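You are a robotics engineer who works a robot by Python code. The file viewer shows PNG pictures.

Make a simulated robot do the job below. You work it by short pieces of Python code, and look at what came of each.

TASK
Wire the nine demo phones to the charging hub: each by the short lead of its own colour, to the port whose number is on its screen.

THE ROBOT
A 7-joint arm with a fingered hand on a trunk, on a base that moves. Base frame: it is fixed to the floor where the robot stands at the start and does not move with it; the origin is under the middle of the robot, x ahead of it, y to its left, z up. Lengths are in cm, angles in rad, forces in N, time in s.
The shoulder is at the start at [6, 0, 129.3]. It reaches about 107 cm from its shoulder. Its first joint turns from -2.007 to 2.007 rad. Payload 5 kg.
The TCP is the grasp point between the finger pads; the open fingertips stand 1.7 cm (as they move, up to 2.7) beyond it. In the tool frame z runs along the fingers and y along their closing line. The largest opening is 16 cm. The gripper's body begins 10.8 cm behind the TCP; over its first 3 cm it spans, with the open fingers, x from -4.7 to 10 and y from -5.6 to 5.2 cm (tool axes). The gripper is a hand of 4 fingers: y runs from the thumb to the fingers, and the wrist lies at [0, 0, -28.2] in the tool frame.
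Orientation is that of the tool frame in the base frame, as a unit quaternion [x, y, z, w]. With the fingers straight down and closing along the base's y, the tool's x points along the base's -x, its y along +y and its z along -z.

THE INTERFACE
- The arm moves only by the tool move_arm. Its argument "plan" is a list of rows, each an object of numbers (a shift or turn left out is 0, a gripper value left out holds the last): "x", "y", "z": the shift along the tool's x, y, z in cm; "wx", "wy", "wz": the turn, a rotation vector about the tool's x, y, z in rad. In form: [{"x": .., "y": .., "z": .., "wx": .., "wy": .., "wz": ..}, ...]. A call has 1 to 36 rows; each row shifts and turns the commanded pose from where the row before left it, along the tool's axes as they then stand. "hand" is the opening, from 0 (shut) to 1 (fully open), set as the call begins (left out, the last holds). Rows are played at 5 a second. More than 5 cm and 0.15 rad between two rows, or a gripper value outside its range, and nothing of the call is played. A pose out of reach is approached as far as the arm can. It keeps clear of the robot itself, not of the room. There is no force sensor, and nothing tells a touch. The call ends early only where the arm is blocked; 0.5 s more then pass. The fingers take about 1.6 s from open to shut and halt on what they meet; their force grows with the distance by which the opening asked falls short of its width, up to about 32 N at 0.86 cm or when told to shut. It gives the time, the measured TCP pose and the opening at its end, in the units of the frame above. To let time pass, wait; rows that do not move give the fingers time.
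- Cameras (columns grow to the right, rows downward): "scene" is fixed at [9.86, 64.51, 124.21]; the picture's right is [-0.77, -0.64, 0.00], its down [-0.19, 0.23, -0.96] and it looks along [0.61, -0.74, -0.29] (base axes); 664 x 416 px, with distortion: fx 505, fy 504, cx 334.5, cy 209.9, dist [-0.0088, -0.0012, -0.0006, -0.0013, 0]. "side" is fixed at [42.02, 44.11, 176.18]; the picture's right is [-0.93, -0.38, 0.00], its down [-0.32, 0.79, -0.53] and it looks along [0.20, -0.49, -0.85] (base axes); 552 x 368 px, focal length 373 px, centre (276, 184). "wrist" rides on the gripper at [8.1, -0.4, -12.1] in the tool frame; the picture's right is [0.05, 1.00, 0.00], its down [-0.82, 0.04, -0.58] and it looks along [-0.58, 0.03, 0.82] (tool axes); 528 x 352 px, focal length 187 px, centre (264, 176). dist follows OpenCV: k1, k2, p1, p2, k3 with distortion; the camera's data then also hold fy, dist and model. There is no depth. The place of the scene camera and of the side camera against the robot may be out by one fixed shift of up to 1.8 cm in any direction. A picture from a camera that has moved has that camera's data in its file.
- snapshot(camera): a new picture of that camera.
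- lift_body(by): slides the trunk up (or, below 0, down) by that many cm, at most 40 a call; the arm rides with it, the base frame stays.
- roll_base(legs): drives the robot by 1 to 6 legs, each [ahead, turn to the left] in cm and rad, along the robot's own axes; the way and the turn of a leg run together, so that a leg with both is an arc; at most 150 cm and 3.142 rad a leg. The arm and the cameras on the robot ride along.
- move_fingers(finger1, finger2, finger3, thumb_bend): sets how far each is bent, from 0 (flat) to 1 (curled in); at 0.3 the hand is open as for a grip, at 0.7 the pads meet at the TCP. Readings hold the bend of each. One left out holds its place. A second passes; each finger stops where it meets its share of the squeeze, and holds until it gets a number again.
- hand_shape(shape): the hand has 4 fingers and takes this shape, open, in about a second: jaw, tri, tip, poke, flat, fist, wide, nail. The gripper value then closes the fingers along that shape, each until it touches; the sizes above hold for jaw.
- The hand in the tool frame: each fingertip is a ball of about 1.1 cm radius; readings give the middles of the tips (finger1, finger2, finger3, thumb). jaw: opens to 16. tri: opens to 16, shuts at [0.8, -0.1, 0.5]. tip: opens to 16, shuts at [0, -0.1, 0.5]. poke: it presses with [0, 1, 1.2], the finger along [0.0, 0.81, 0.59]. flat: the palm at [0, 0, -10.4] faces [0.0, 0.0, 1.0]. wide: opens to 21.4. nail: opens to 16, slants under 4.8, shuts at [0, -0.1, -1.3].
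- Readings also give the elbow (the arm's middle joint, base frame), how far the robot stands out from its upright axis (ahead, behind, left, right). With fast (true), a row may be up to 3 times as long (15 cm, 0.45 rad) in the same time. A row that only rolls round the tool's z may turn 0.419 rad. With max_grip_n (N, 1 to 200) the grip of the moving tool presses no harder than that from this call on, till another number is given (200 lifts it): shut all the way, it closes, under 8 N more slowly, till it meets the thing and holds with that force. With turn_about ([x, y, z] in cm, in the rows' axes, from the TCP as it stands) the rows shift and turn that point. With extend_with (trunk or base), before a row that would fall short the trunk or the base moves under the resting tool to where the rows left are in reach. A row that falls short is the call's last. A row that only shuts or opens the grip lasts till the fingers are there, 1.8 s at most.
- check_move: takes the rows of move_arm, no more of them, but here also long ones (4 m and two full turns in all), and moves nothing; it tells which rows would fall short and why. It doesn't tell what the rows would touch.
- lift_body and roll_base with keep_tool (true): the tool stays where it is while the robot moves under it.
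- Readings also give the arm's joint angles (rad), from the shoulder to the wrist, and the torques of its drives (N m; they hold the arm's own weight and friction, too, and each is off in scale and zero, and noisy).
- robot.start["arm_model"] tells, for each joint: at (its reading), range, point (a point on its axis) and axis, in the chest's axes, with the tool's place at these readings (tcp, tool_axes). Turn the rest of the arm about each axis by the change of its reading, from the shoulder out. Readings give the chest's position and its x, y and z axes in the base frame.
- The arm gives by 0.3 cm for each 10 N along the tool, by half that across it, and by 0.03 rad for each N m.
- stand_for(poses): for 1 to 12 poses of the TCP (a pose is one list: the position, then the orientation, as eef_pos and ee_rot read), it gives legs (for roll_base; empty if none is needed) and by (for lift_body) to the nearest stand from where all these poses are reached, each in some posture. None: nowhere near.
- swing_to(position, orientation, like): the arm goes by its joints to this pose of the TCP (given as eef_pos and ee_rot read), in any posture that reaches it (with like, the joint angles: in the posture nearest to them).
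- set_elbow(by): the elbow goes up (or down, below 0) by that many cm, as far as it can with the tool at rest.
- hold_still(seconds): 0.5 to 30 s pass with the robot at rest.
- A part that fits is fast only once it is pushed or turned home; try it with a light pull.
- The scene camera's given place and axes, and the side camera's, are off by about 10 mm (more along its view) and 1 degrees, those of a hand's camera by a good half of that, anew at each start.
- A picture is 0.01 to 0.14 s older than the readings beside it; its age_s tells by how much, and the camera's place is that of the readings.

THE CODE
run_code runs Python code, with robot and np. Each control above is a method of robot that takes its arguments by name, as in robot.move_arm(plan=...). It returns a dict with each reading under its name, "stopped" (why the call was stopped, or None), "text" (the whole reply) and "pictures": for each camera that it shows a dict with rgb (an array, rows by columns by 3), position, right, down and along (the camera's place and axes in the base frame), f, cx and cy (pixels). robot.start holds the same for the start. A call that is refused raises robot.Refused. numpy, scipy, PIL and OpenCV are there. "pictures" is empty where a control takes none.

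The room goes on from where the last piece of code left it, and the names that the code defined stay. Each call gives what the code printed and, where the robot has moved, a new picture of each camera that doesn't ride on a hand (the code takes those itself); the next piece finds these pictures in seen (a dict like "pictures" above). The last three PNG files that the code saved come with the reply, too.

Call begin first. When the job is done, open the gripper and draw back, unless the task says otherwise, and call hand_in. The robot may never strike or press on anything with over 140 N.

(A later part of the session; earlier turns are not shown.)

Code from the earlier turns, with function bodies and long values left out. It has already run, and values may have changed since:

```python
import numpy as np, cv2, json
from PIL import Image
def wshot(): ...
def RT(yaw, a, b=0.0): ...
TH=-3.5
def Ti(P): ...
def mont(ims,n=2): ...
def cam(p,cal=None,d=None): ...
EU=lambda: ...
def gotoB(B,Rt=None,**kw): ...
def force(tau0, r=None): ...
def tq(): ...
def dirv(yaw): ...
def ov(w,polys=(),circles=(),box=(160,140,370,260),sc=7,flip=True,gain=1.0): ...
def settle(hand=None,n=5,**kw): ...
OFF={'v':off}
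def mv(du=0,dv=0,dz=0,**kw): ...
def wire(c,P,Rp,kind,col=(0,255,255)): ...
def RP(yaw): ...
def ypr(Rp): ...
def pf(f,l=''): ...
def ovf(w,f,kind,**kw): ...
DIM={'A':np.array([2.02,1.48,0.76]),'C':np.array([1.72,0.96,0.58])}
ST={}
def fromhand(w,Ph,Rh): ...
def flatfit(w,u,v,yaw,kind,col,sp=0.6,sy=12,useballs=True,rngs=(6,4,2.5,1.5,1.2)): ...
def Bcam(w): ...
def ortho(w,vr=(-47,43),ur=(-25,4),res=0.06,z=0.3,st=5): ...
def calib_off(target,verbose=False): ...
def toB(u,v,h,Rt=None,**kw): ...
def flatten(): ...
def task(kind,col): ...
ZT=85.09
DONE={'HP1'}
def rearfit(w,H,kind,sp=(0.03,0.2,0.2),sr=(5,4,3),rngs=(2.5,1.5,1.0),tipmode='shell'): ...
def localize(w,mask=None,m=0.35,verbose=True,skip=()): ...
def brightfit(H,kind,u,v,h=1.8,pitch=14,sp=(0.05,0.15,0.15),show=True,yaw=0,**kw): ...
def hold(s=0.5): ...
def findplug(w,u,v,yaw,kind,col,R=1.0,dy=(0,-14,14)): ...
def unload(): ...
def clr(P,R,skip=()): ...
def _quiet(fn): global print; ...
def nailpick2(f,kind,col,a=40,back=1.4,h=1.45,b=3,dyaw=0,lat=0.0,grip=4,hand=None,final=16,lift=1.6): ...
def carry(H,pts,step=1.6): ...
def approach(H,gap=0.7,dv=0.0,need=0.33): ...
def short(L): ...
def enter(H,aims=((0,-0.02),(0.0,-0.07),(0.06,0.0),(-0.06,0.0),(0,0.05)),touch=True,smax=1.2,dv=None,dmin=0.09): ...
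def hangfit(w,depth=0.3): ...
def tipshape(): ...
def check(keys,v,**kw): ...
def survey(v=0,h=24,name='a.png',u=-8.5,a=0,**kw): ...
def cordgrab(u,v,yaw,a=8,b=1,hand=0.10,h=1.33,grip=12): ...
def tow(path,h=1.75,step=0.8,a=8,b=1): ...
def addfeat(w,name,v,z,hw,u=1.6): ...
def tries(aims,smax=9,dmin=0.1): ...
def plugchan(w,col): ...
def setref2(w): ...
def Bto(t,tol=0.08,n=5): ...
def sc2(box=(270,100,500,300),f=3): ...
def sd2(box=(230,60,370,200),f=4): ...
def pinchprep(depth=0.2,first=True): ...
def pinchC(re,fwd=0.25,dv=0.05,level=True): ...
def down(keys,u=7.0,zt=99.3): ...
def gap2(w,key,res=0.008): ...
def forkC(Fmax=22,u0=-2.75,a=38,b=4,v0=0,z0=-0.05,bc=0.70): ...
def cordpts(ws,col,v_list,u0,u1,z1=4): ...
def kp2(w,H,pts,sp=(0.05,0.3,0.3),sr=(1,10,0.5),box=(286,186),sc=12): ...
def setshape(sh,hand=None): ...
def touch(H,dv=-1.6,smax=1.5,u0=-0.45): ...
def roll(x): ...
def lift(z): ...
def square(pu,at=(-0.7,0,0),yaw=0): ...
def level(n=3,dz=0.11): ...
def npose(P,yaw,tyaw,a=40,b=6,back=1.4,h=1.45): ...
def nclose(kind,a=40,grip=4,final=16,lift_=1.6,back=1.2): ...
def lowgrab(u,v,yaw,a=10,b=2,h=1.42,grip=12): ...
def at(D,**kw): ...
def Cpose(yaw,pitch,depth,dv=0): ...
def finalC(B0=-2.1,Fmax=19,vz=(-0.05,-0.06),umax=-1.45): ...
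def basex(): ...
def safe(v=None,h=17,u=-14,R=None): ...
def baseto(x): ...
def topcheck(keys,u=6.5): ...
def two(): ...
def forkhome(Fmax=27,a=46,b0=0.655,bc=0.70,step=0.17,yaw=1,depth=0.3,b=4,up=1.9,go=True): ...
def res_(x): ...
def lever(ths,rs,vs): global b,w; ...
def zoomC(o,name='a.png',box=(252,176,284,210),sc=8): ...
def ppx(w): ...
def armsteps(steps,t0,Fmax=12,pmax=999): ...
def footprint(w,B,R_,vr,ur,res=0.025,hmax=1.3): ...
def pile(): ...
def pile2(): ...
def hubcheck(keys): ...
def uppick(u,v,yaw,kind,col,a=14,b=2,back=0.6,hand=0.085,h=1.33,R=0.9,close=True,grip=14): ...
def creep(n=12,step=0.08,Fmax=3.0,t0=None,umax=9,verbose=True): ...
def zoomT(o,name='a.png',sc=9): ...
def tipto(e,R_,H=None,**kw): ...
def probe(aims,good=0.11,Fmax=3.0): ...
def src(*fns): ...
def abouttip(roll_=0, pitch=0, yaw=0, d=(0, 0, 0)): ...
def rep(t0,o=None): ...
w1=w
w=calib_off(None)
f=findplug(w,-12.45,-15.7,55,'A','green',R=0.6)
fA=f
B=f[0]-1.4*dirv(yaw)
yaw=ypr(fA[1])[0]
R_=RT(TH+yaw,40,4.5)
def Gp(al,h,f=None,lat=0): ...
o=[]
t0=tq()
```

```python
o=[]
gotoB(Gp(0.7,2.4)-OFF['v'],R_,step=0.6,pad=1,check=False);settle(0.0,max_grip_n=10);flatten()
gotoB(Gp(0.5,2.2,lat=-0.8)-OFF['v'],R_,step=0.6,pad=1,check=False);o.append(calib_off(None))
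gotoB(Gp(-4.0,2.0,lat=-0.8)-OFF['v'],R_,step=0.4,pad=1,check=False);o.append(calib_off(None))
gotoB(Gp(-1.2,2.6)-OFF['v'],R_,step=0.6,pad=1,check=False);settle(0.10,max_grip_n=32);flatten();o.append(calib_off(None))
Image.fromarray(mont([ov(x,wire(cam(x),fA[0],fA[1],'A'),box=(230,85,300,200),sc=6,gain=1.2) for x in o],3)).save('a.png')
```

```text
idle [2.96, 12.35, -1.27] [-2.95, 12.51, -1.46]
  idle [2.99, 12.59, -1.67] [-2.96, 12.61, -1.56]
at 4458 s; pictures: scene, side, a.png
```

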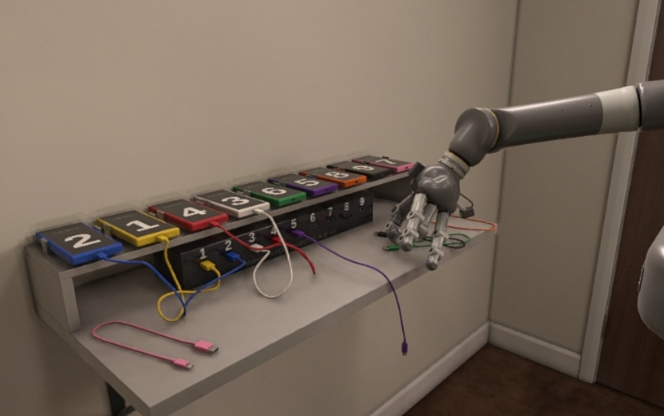

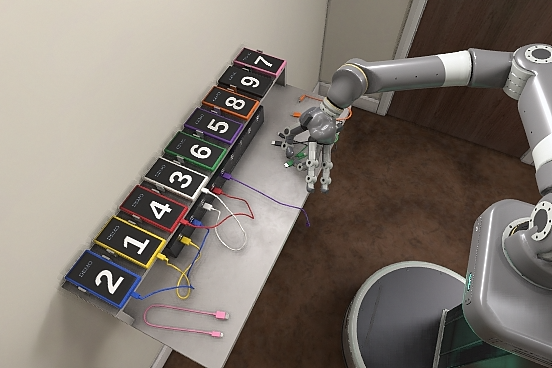

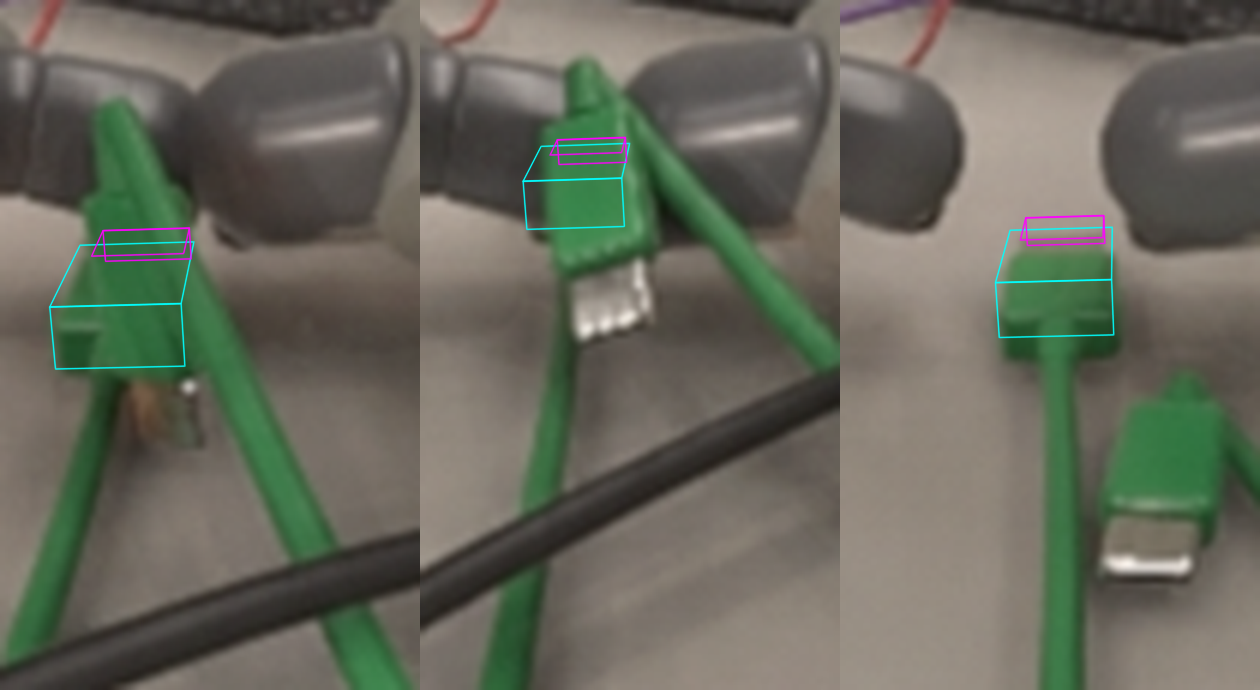

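```python
H=nailpick2(fA,'A','green',a=40,back=1.4,h=1.45,b=5,hand=0.1,final=16)
Image.fromarray(sc2((330,190,500,290),6)).save('z1.png')
```

```text
err [ 0.07 -0.09 -0.62] k 4 Fz -1 n 37 0.57
  err [ 0.1   0.12 -0.01] k 5 Fz -1 n 47 0.71
  idle [2.98, 12.61, -1.6] [-3.05, 12.38, -1.39]
  gap 1.51 [-0.01  1.38 -1.16] [ 0.   -1.73 -1.43]
at 4472 s; pictures: scene, side, a.png, z1.png
```

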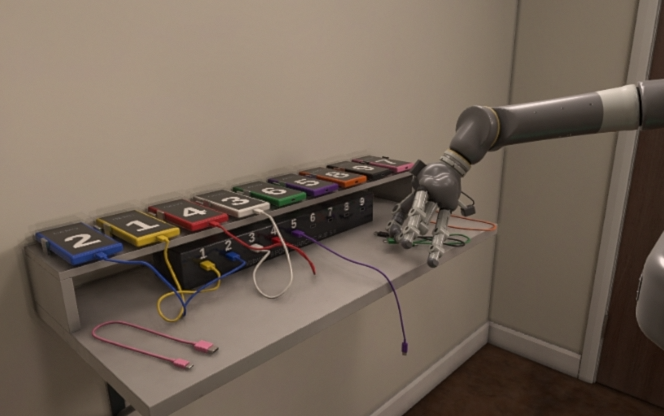

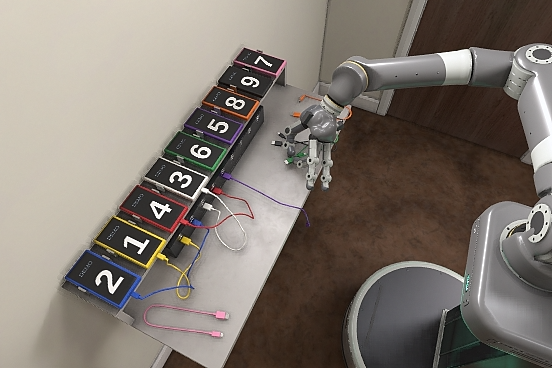

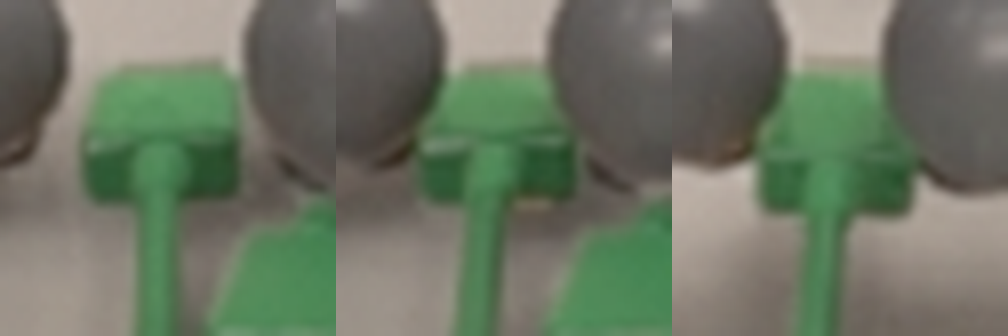

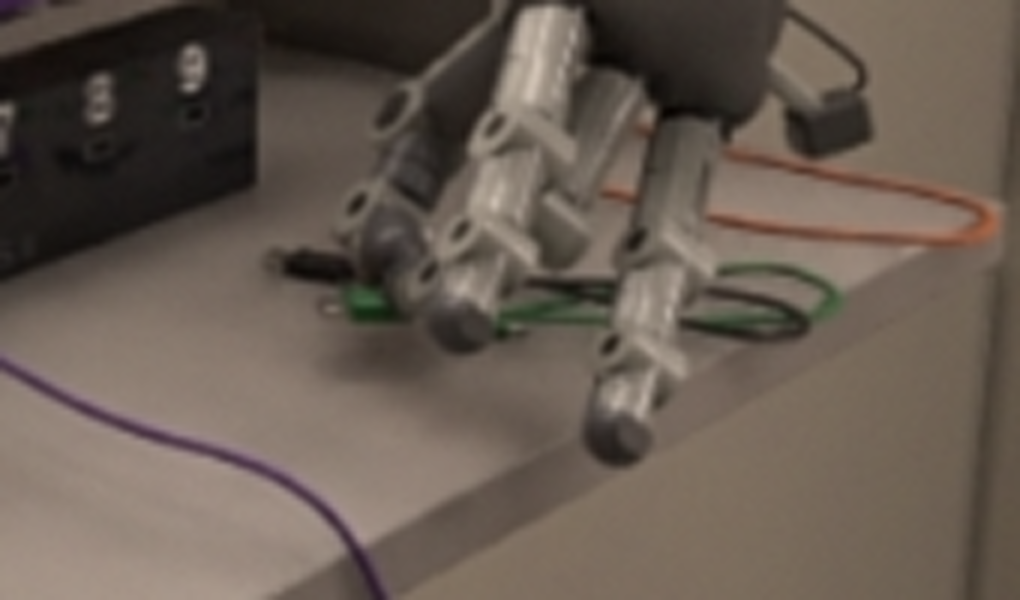

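```python
ST['H']=H
ims=[]
carry(H,[(-11.5,-11,4.5,54)],step=1.0);ims.append(sc2((300,160,500,290),3))
carry(H,[(-12,-6,9,54)],step=1.0);ims.append(sc2((300,160,500,290),3))
carry(H,[(-13,-2,14,54)],step=1.0);ims.append(sc2((300,160,500,290),3))
w=wshot();ims.append(cv2.resize(w['rgb'][::-1,::-1],(600,390)))
Image.fromarray(mont(ims,2)).save('a.png')
```

```text
at 4478 s; pictures: scene, side, a.png
```

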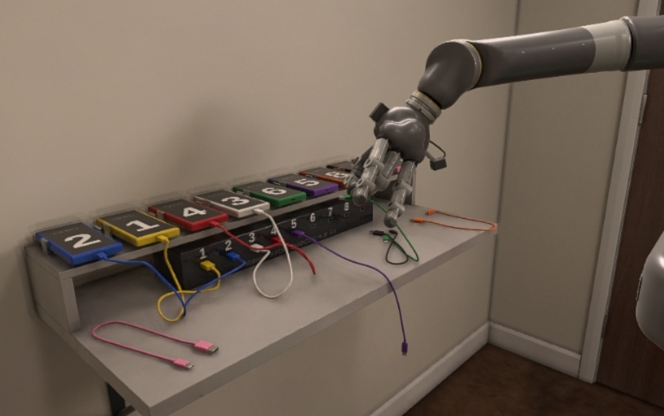

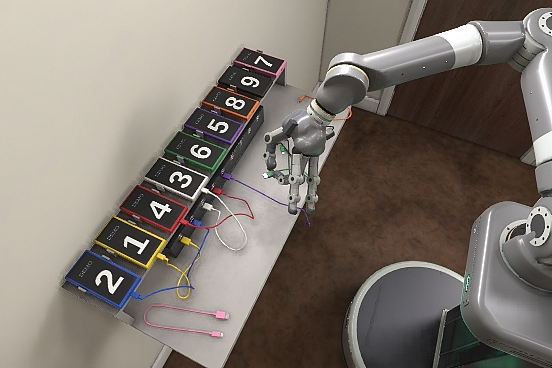

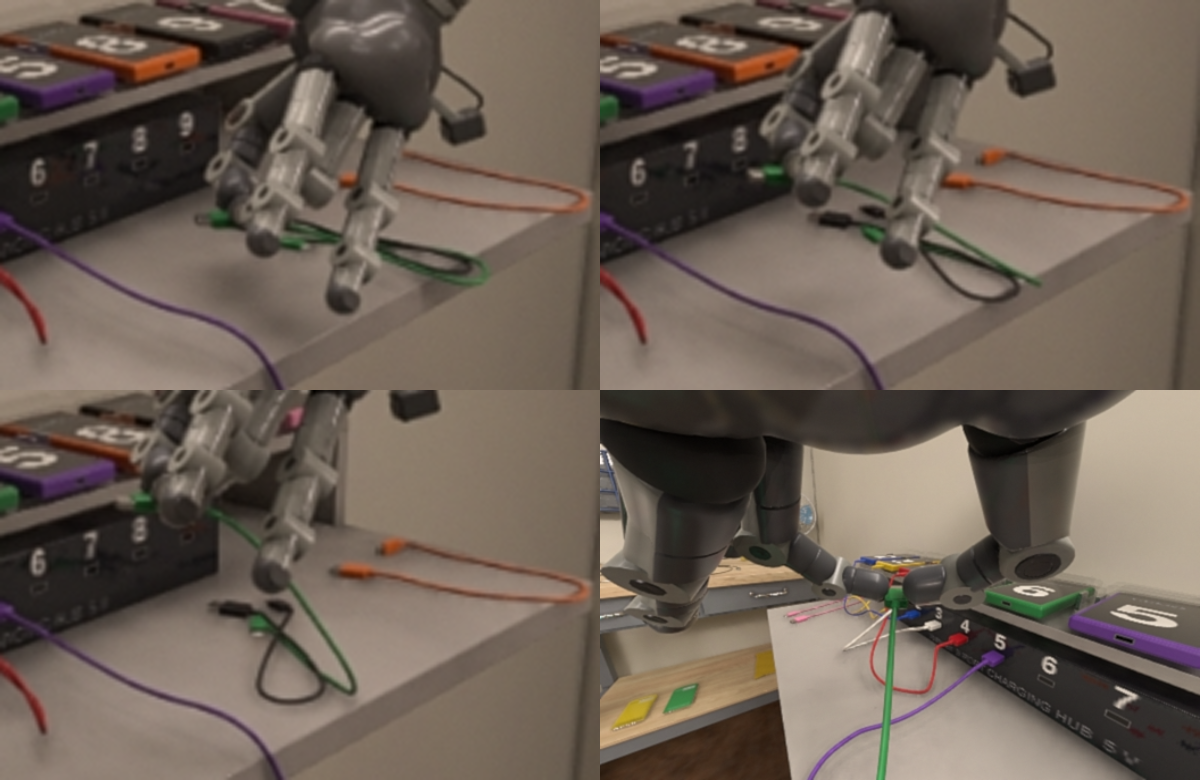

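```python
ims=[sc2((350,190,450,280),6)]
carry(H,[(-13,-2,19,54)],step=1.0);ims.append(sc2((350,190,450,280),6))
carry(H,[(-13,-2,24,54)],step=1.0);ims.append(sc2((350,190,450,280),6))
Image.fromarray(mont(ims,3)).save('a.png')
```

```text
at 4480 s; pictures: scene, side, a.png
```

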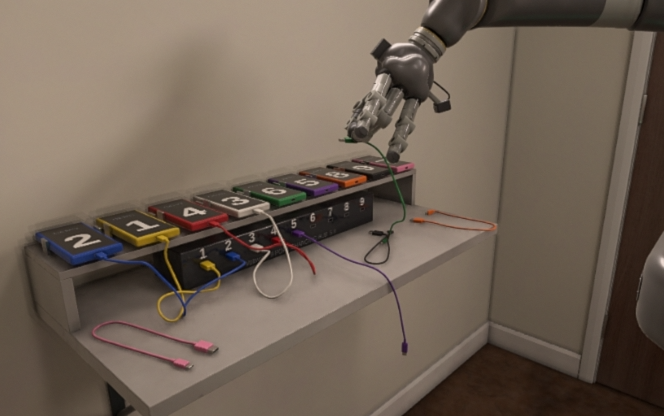

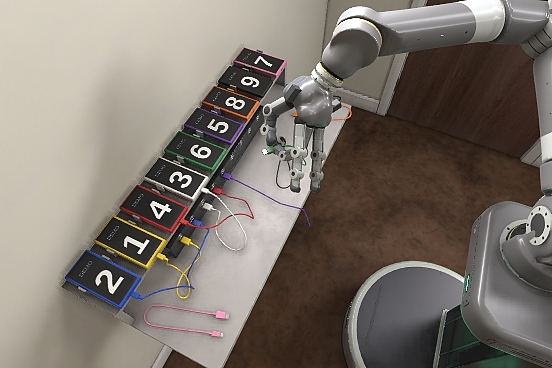

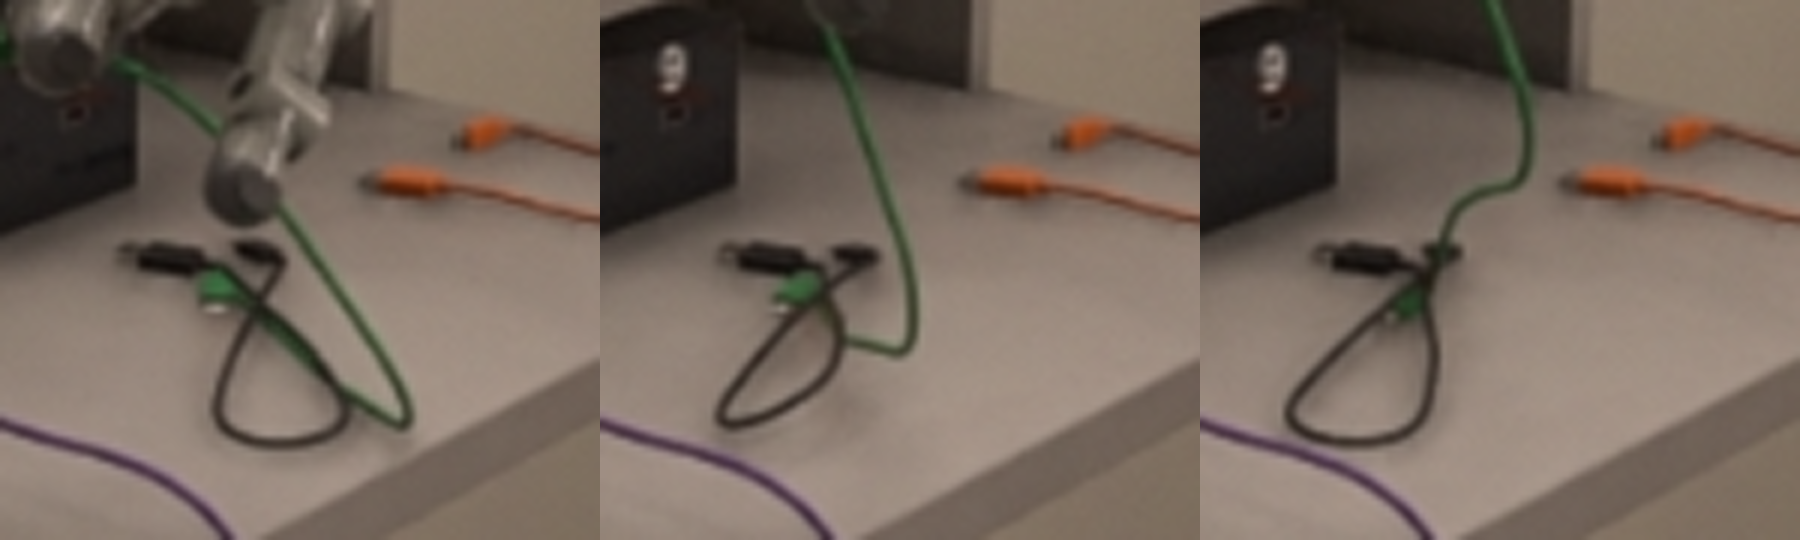

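```python
ims=[]
for p in[(-13,-9,26,45),(-13,-16,27,35),(-13,-18,31,25)]:
    carry(H,[p],step=1.0);ims.append(sc2((350,190,450,280),6))
Image.fromarray(mont(ims,3)).save('a.png');Image.fromarray(sd2((250,110,350,210),7)).save('z1.png')
```

```text
at 4487 s; pictures: scene, side, a.png, z1.png
```

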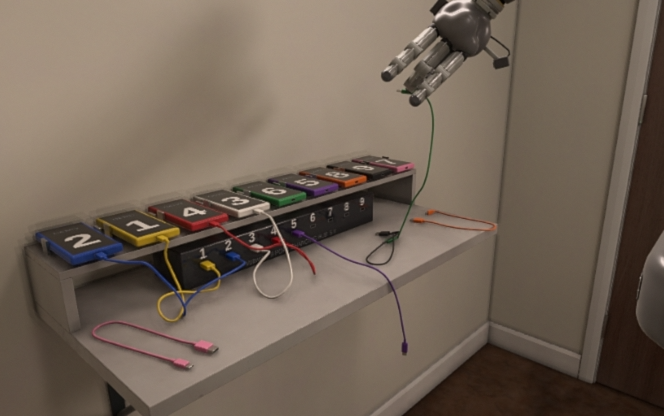

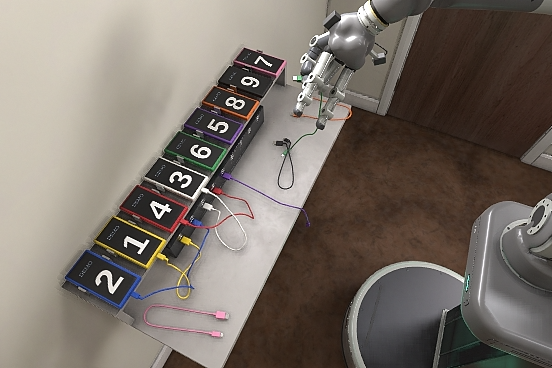

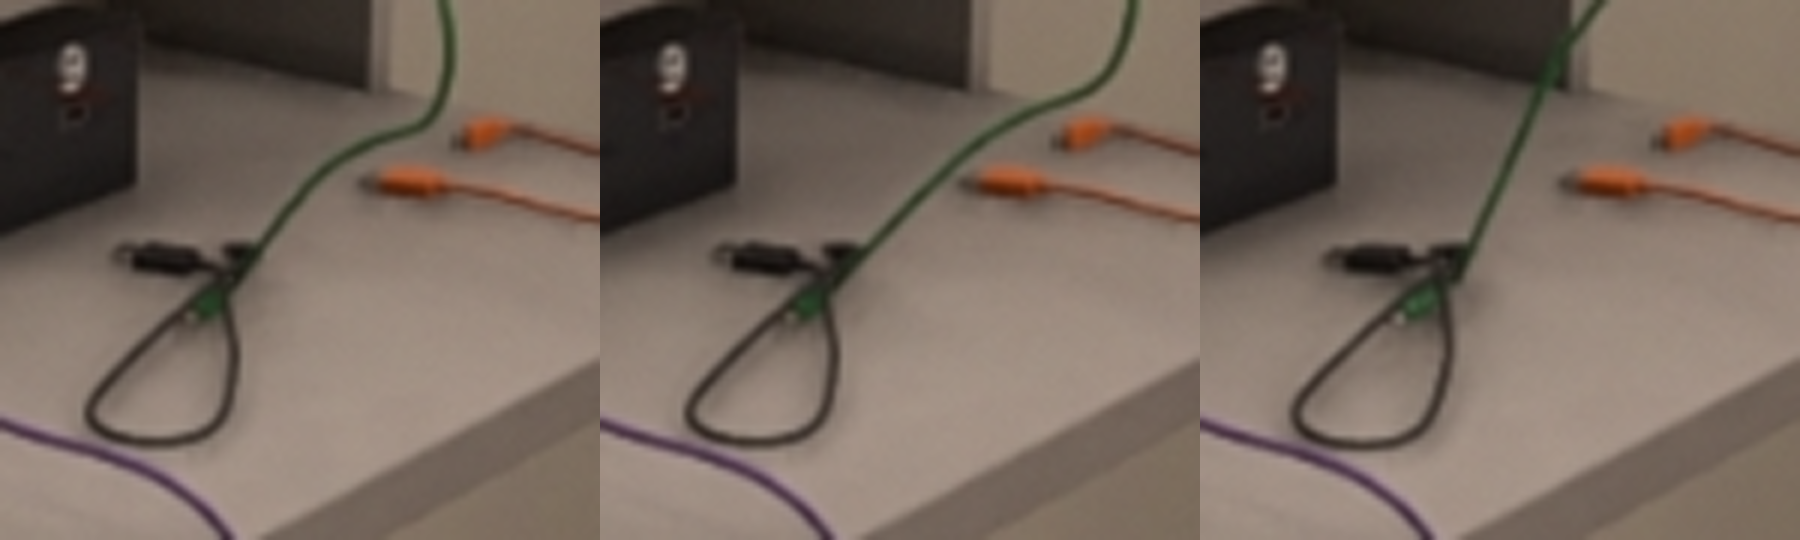

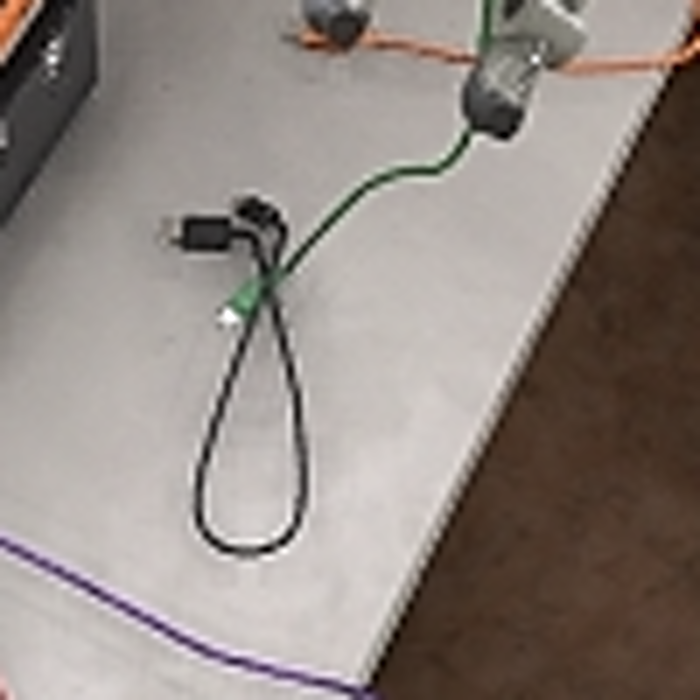

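```python
ims=[]
for p in[(-13,-19,33.5,20),(-13,-20,36,15),(-13,-20,39,10)]:
    carry(H,[p],step=0.6);ims.append(sc2((350,190,450,280),6))
Image.fromarray(mont(ims,3)).save('a.png');Image.fromarray(sd2((250,110,350,210),7)).save('z1.png')
```

```text
at 4493 s; pictures: scene, side, a.png, z1.png
```

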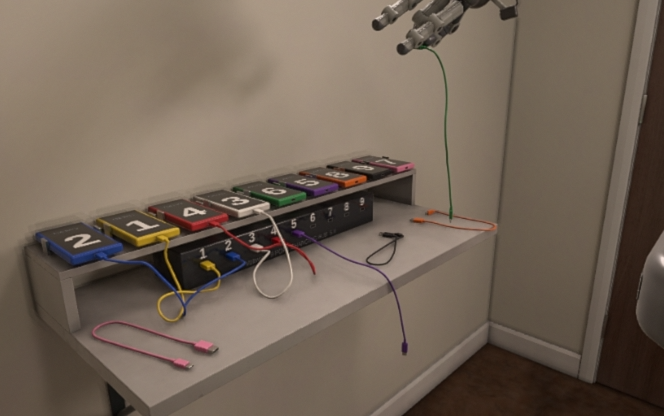

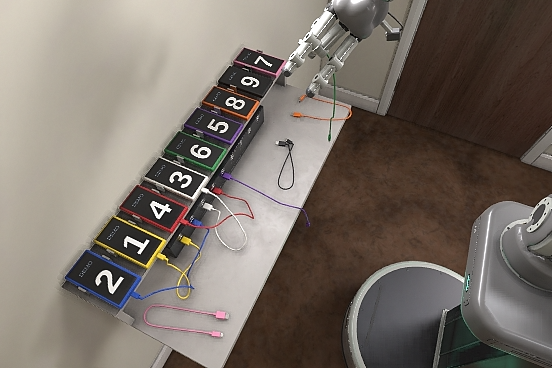

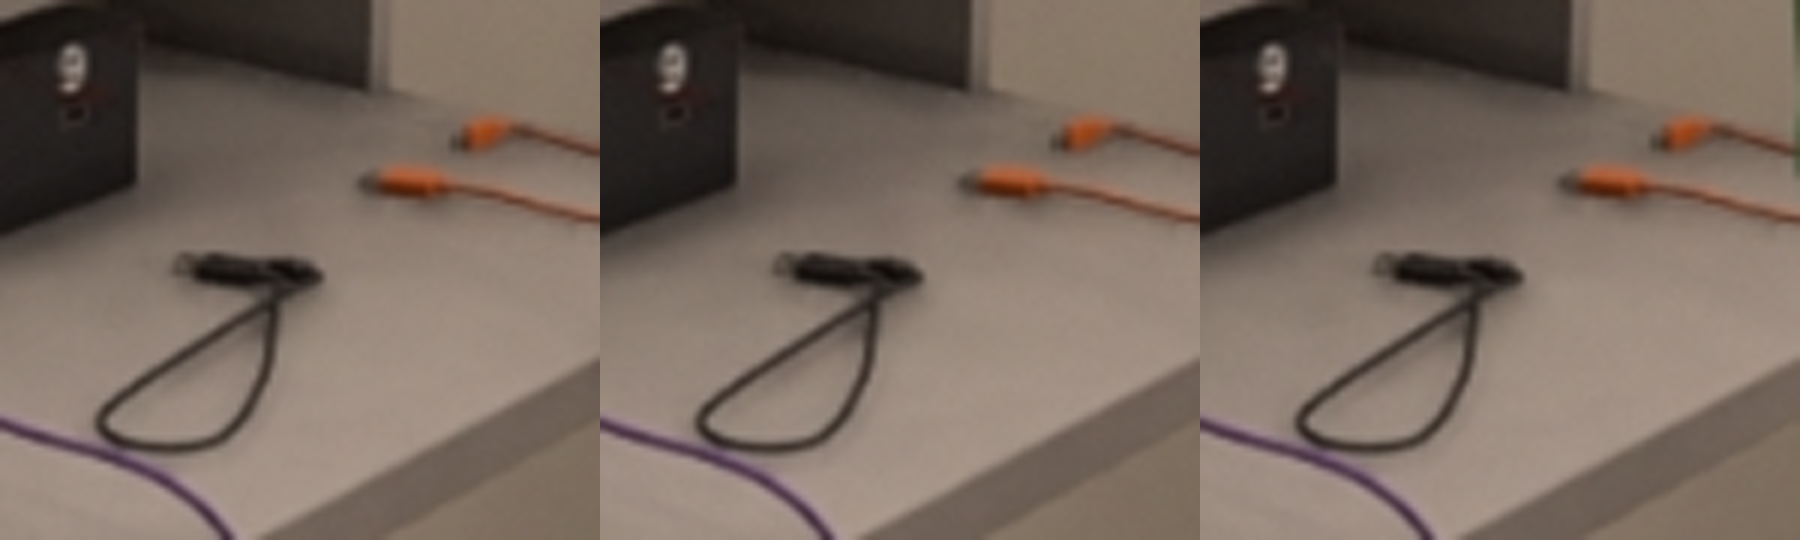

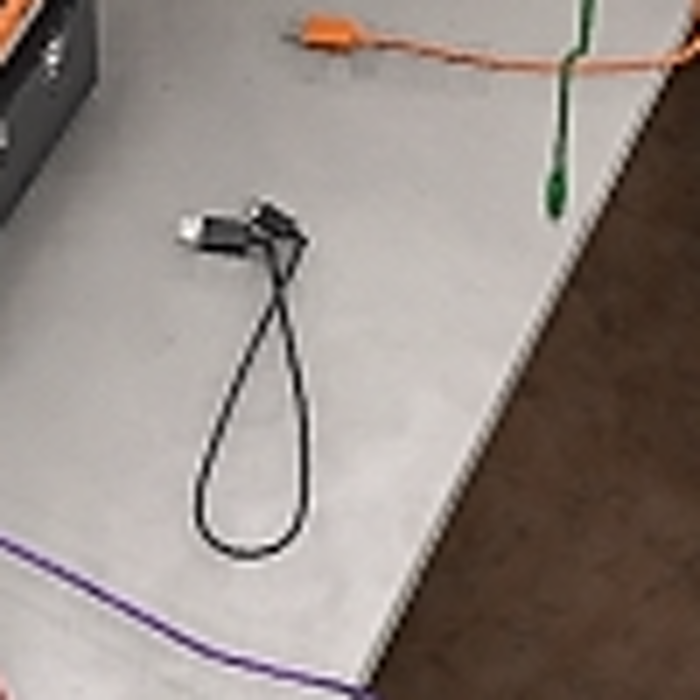

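```python
carry(H,[(-21,-6.5,39,0),(-21,-6.5,19,0)],step=2.0);hold(1.0);i1=sc2((300,150,520,400),3)
carry(H,[(-15,-6.8,11,0),(-10,-7.5,6,0)],step=1.2)
H=brightfit(H,'A',-7.5,-7.7,h=2.6,pitch=12,sp=(0.05,0.2,0.15),sr=(5,4,6));wb=ST['wb'];ST['H']=H
Image.fromarray(np.hstack([i1,sc2((300,150,520,400),3)])).save('a.png')
```

```text
edges {'left': (0.05, 4), 'right': (0.12, 2), 'botL': (-1.28, 1), 'botR': (0.14, 3), 'rearR': (0.12, 2), 'tip': (0.0, 9)}
 [-7.65 -7.81 87.64] [  0.73 -14.94  -1.89] rms 0.52 n 21 dx [ 0.   -0.    0.12 -1.96  2.87  0.55]
at 4504 s; pictures: scene, side, z1.png, a.png
```

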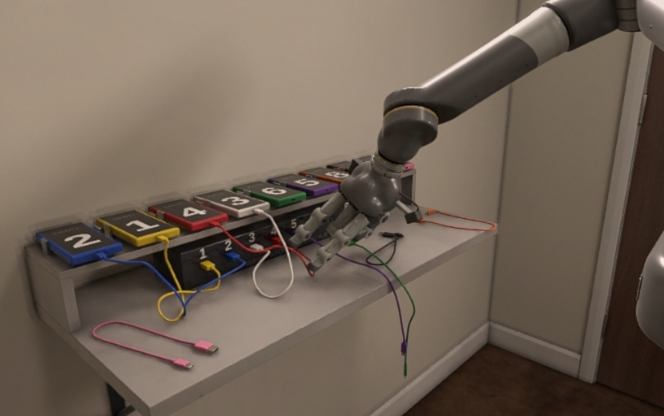

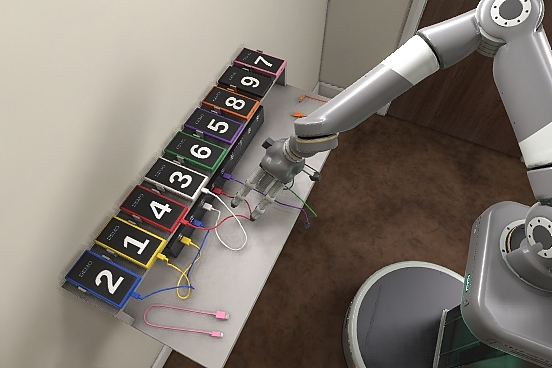

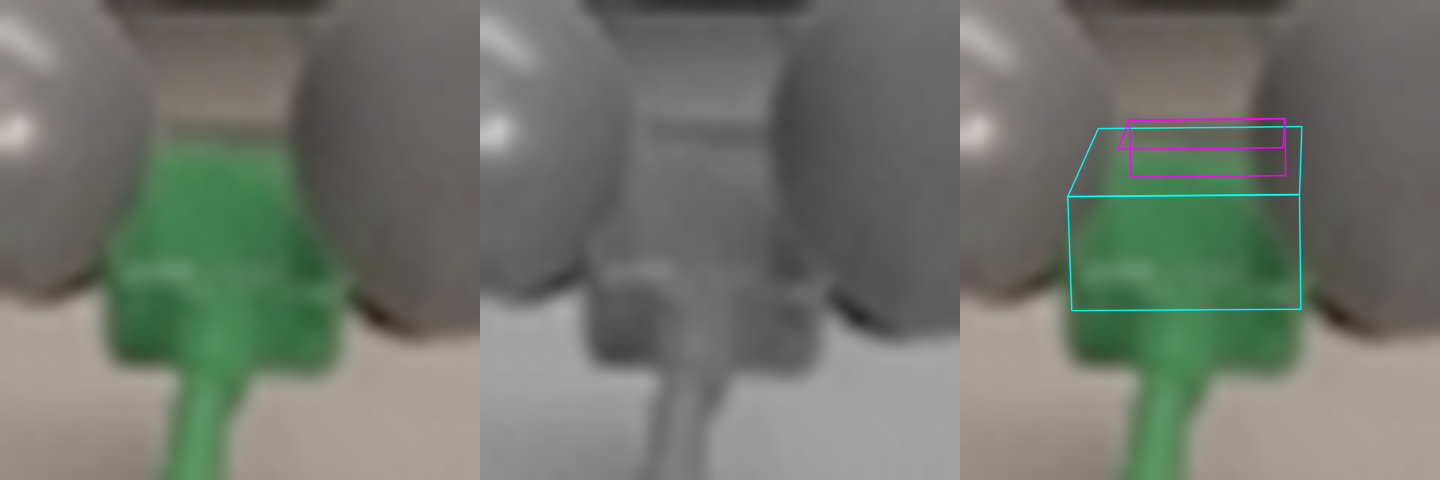

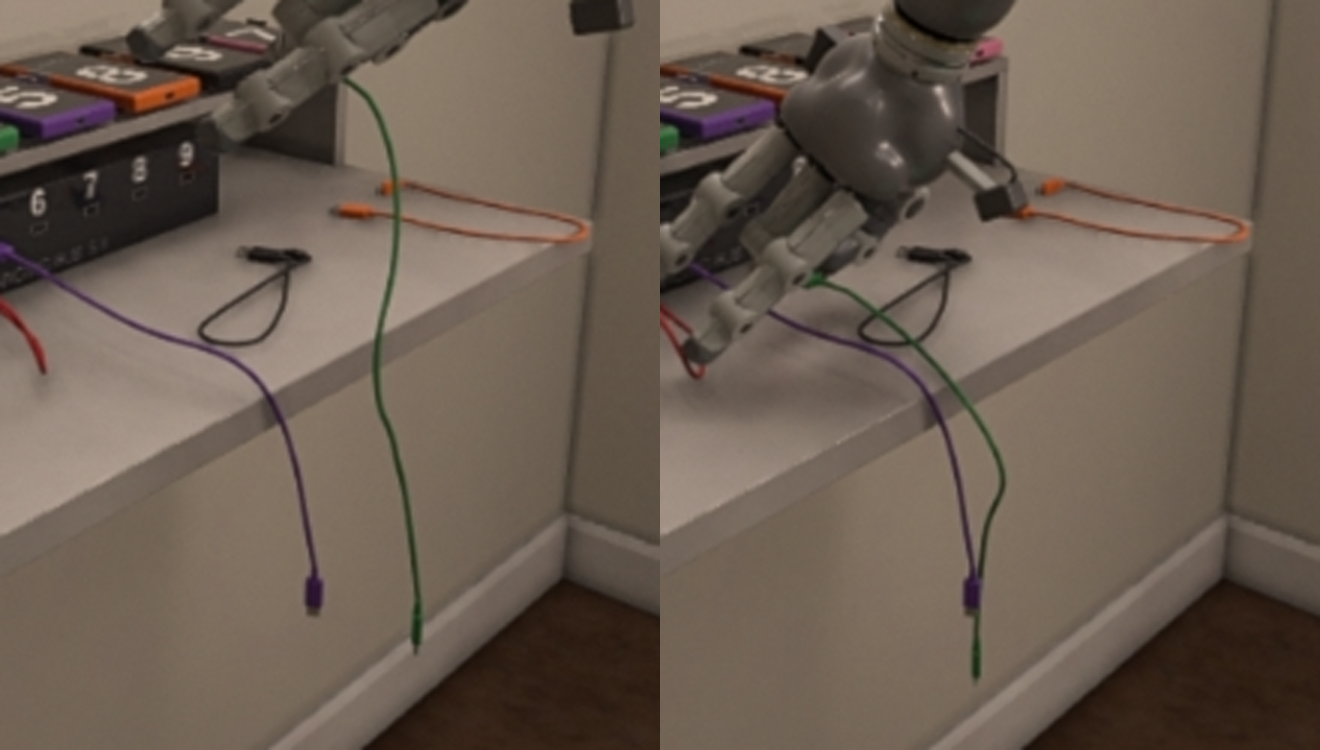

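```python
L_,W_,H_=DIM['A']/2
pts=[((L_+1.0,0,0.225),(None,124)),((L_,0,H_),(None,143)),((-L_,0.55,H_),(None,270)),((-L_,-0.55,H_),(None,286)),((-L_,0.55,-H_),(None,364)),((-L_,-0.55,-H_),(None,376)),((-L_,W_,0),(106,None)),((-L_,-W_,0),(341,None))]
H=kp2(wb,ST['H'],pts,sp=(0.1,0.3,0.3),sr=(6,15,1.0));P,Rq=fromhand(wb,*H);print(np.round(ypr(Rq),1),H[0].round(2))
Image.fromarray(ov(wb,wire(cam(wb),P,Rq,'A'),box=(246,146,286,186),sc=12,gain=1.4)).save('z1.png')
for yaw in(0.5,2):
  for dep in(0,0.5):
    Rq=RP(yaw);Pp=ST['port']+(dep-2.01)*EU();Rt=Rq*H[1].inv();print(yaw,dep,clr(Pp-Rt.apply(H[0]),Rt))
print(np.round(ypr(Rt*RT(0,0).inv()),1));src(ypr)
```

```text
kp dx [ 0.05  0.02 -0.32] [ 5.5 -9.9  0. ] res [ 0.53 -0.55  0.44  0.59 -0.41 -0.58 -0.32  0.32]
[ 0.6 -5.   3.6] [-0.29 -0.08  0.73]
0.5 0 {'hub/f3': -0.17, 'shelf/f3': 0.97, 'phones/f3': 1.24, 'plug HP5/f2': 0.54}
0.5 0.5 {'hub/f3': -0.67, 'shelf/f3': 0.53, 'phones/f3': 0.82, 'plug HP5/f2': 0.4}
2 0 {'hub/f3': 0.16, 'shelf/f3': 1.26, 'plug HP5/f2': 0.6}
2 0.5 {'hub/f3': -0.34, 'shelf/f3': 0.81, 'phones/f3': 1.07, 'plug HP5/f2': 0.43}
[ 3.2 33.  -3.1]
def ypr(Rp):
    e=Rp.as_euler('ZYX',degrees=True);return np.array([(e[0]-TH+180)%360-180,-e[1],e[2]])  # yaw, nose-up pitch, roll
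at 4504 s; pictures: z1.png
```

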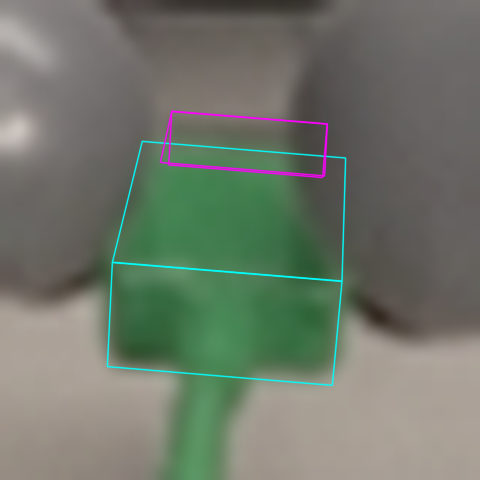

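```python
ST['H']=H
Rg=RT(TH,40,5)
toB(-11,-8,7,step=1.2,pad=1);toB(-14.5,-29.5,6,Rg,step=1.5);toB(-14.5,-29.5,2.6,Rg,step=1.0,pad=1);hold();w0=calib_off(None);o=[w0]
def reseat(u,v,Rg,h=1.45,final=26,loose=2):
    o=[];t0=tq();toB(u,v,h+0.55,Rg,step=0.4,pad=1,check=False);o.append(calib_off(None));print('  ',force(t0).round(1))
    settle(0.0,max_grip_n=loose);flatten();t0=tq()
    for hh in(h+0.3,h+0.15,h,h-0.1,h-0.2):
        toB(u,v,hh,step=0.3,check=False,pad=1);F=force(t0);w=wshot();localize(w,verbose=False,skip=DONE);print('  ',hh,(Ti(Bcam(w))[2]-ZT).round(2),F.round(1))
        if F[2]<-5 or Ti(Bcam(w))[2]-ZT<h+0.03: break
    o.append(w);settle(0.0,max_grip_n=5);mv(dz=1.6,step=0.7,pad=1,check=False);settle(0.0,max_grip_n=10);settle(0.0,max_grip_n=final);flatten();w=wshot();localize(w,verbose=False,skip=DONE);o.append(w);print(w['tips'][[1,3]]);return o
o+=reseat(-14.5,-29.5,Rg)
Image.fromarray(mont([ov(x,box=(246,140,288,186),sc=8,gain=1.4) for x in o],4)).save('a.png')
```

```text
[-0.4  0.7  0.4]
  idle [3.02, 11.39, -0.6] [-3.05, 12.01, -1.27]
   1.75 1.97 [-0.1  1.  -3.4]
   1.5999999999999999 1.84 [ 0.7  0.4 -4.4]
   1.45 1.78 [ 1.5  1.5 -7.4]
  idle [2.98, 12.59, -1.62] [-3.06, 12.51, -1.55]
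[[-0.01  1.38 -1.16]
 [-0.06 -1.68 -1.28]]
at 4530 s; pictures: scene, side, a.png
```

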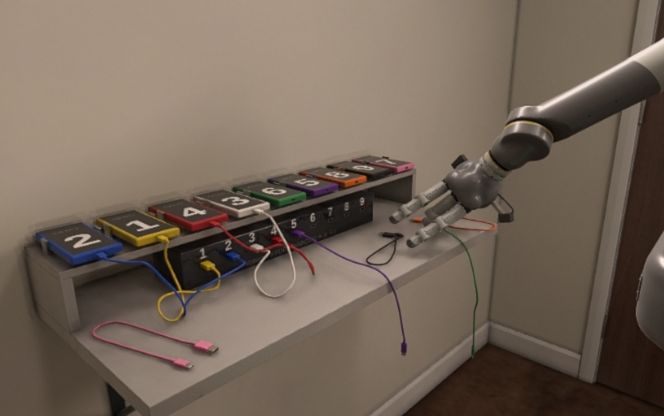

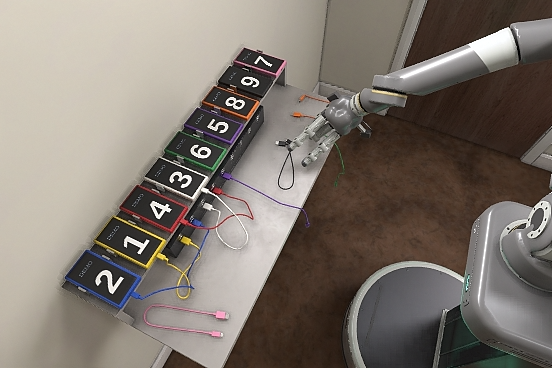

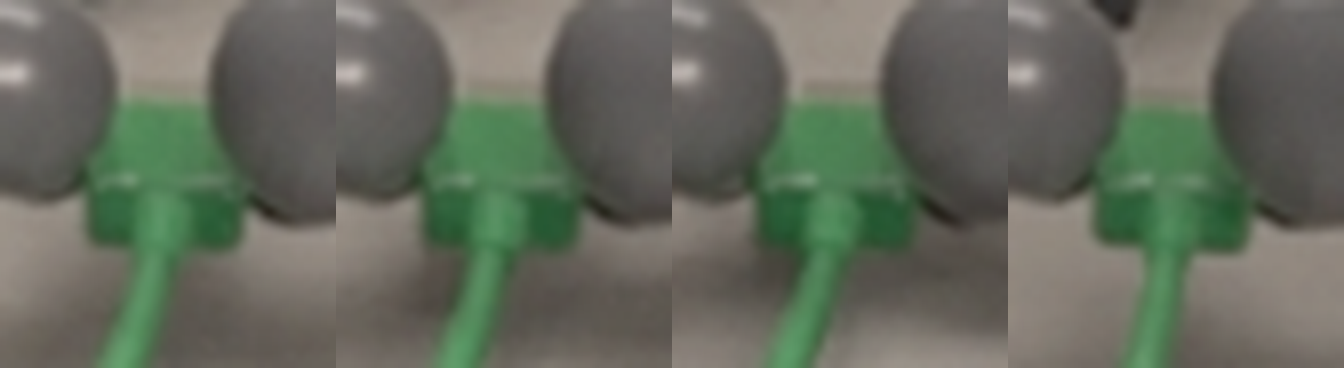

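```python
toB(-11.3,-29,2.6,Rg,step=1.0,pad=1);hold();w0=calib_off(None);o=[w0];t0=tq()
for hh in(2.0,1.85,1.7):
    toB(-11.3,-29,hh,step=0.3,check=False,pad=1);F=force(t0);print(hh,F.round(1))
    if F[2]<-2.5: break
settle(0.10,max_grip_n=32);flatten();w=calib_off(None);o.append(w)
toB(-11.0,-29,4.0,RT(TH,18,3),step=0.8,pad=1);hold();w=calib_off(None)
fA=findplug(w,-9.9,-29.1,0,'A','green',R=0.7);pf(fA)
Image.fromarray(ovf(w,fA,'A',gain=1.2,sc=8)).save('z1.png')
Image.fromarray(mont([ov(x,box=(236,135,298,196),sc=7,gain=1.4) for x in o],2)).save('a.png')
```

```text
2.0 [-1.6 -0.3  0.1]
1.85 [-0.4 -0.   0.6]
1.7 [-0.1 -0.1 -0.4]
  idle [3.03, 12.73, -1.77] [-2.89, 12.6, -1.52]
 [ -9.95 -29.2   85.47] [ 9.47 -0.   -0.  ] rms 0.78 n 40 dx [ 0.    0.   -0.   -0.    0.   -0.36]
at 4538 s; pictures: scene, side, z1.png, a.png
```

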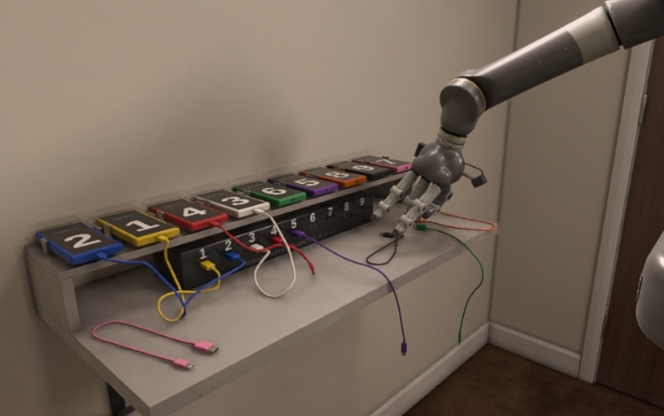

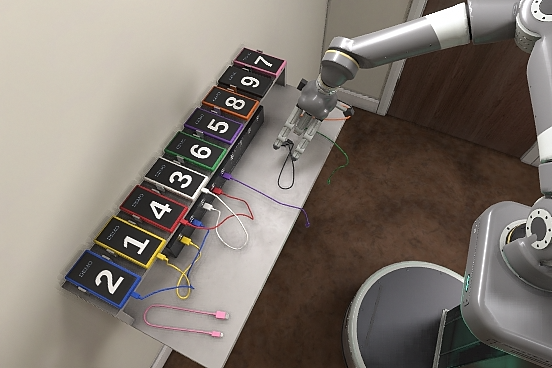

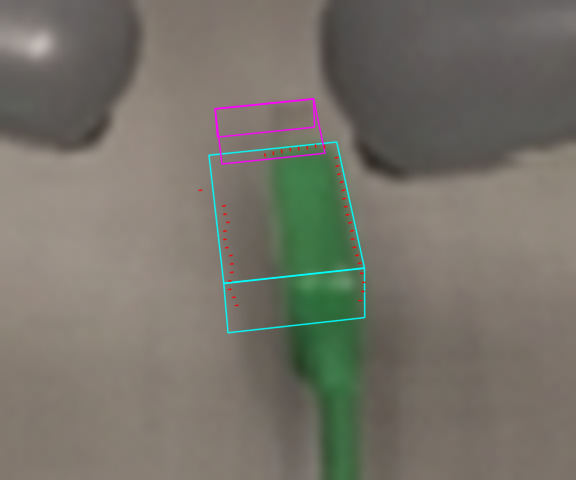

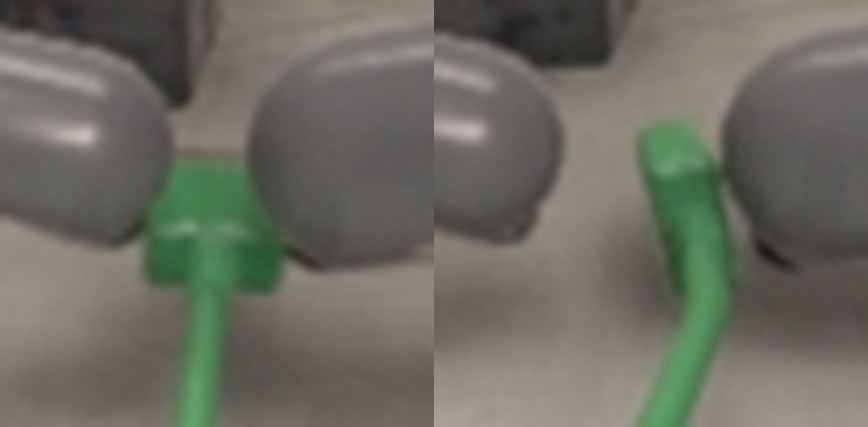

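```python
R_=RT(TH+4,14,4)
toB(-10.3,-29.45,3.6,R_,step=0.8,pad=1);hold();w=calib_off(None);o=[w]
toB(-10.1,-29.45,1.4,R_,step=0.6,pad=1,check=False);o.append(calib_off(None))
settle(0.0,max_grip_n=5,n=8);r=settle(0.0,max_grip_n=14);flatten();o.append(wshot());print(o[-1]['tips'][[1,3]])
mv(0,0,3,step=0.8,pad=1,check=False);o.append(wshot())
Image.fromarray(mont([ov(x,box=(236,135,298,216),sc=5,gain=1.3) for x in o],4)).save('a.png')
```

```text
idle [3.02, 12.74, -1.74] [-3.05, 11.58, -0.76]
[[-0.02  1.02 -1.17]
 [ 0.   -1.49 -1.39]]
at 4552 s; pictures: scene, side, a.png
```

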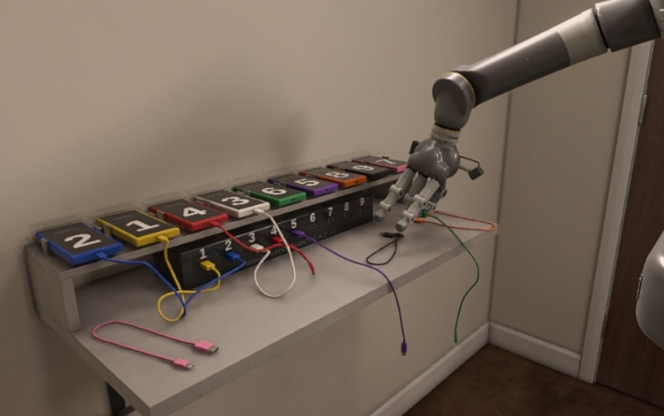

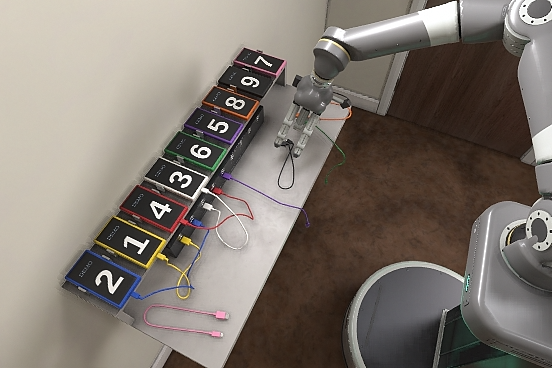

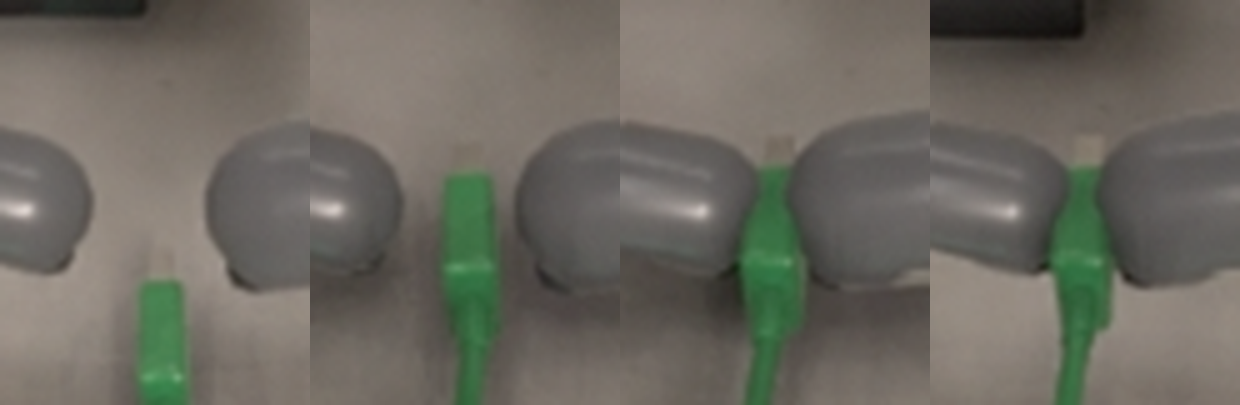

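```python
toB(-17,-27,20,RT(TH+4,14,2),step=1.6);toB(-19,-24,40,step=2.0);toB(-18.5,-3,40,RT(TH+88,14,2),step=2.0,rstep=0.1);hold(1.5)
Image.fromarray(np.hstack([sc2((250,0,520,330),2.5)])).save('a.png')
```

```text
Traceback (most recent call last):
  File "code527", line 1, in <module>
    toB(-17,-27,20,RT(TH+4,14,2),step=1.6);toB(-19,-24,40,step=2.0);toB(-18.5,-3,40,RT(TH+88,14,2),step=2.0,rstep=0.1);hold(1.5)
                                                                    ~~~^^^^^^^^^^^^^^^^^^^^^^^^^^^^^^^^^^^^^^^^^^^^^^^
  File "code61", line 15, in toB
    def toB(u,v,h,Rt=None,**kw): return gotoB(T(u,v,ZT+h)-OFF['v'],Rt,**kw)
                                        ~~~~~^^^^^^^^^^^^^^^^^^^^^^^^^^^^^^
  File "code15", line 8, in gotoB
    return goto(np.array(B)-Rt.apply(BT),Rt,**kw)
  File "code130", line 7, in goto
    cmd['P'],cmd['R']=p,R;OFF['v']=np.zeros(3);raise RuntimeError('fell short: '+r['text'][:200])
                                               ^^^^^^^^^^^^^^^^^^^^^^^^^^^^^^^^^^^^^^^^^^^^^^^^^^
RuntimeError: fell short: clock: 4561.7
eef_pos: [57.62, -3.77, 123.87]
ee_rot: [-0.602, 0.789, 0.087, 0.089]
gripper_width: 13.15
shape: fingers
bend: [0.0, 0.74, 0.08, 0.86]
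fingertips: [[3.02, 12.74, -1.74], [-0.02, 1.02, -
at 4562 s; pictures: scene, side
```

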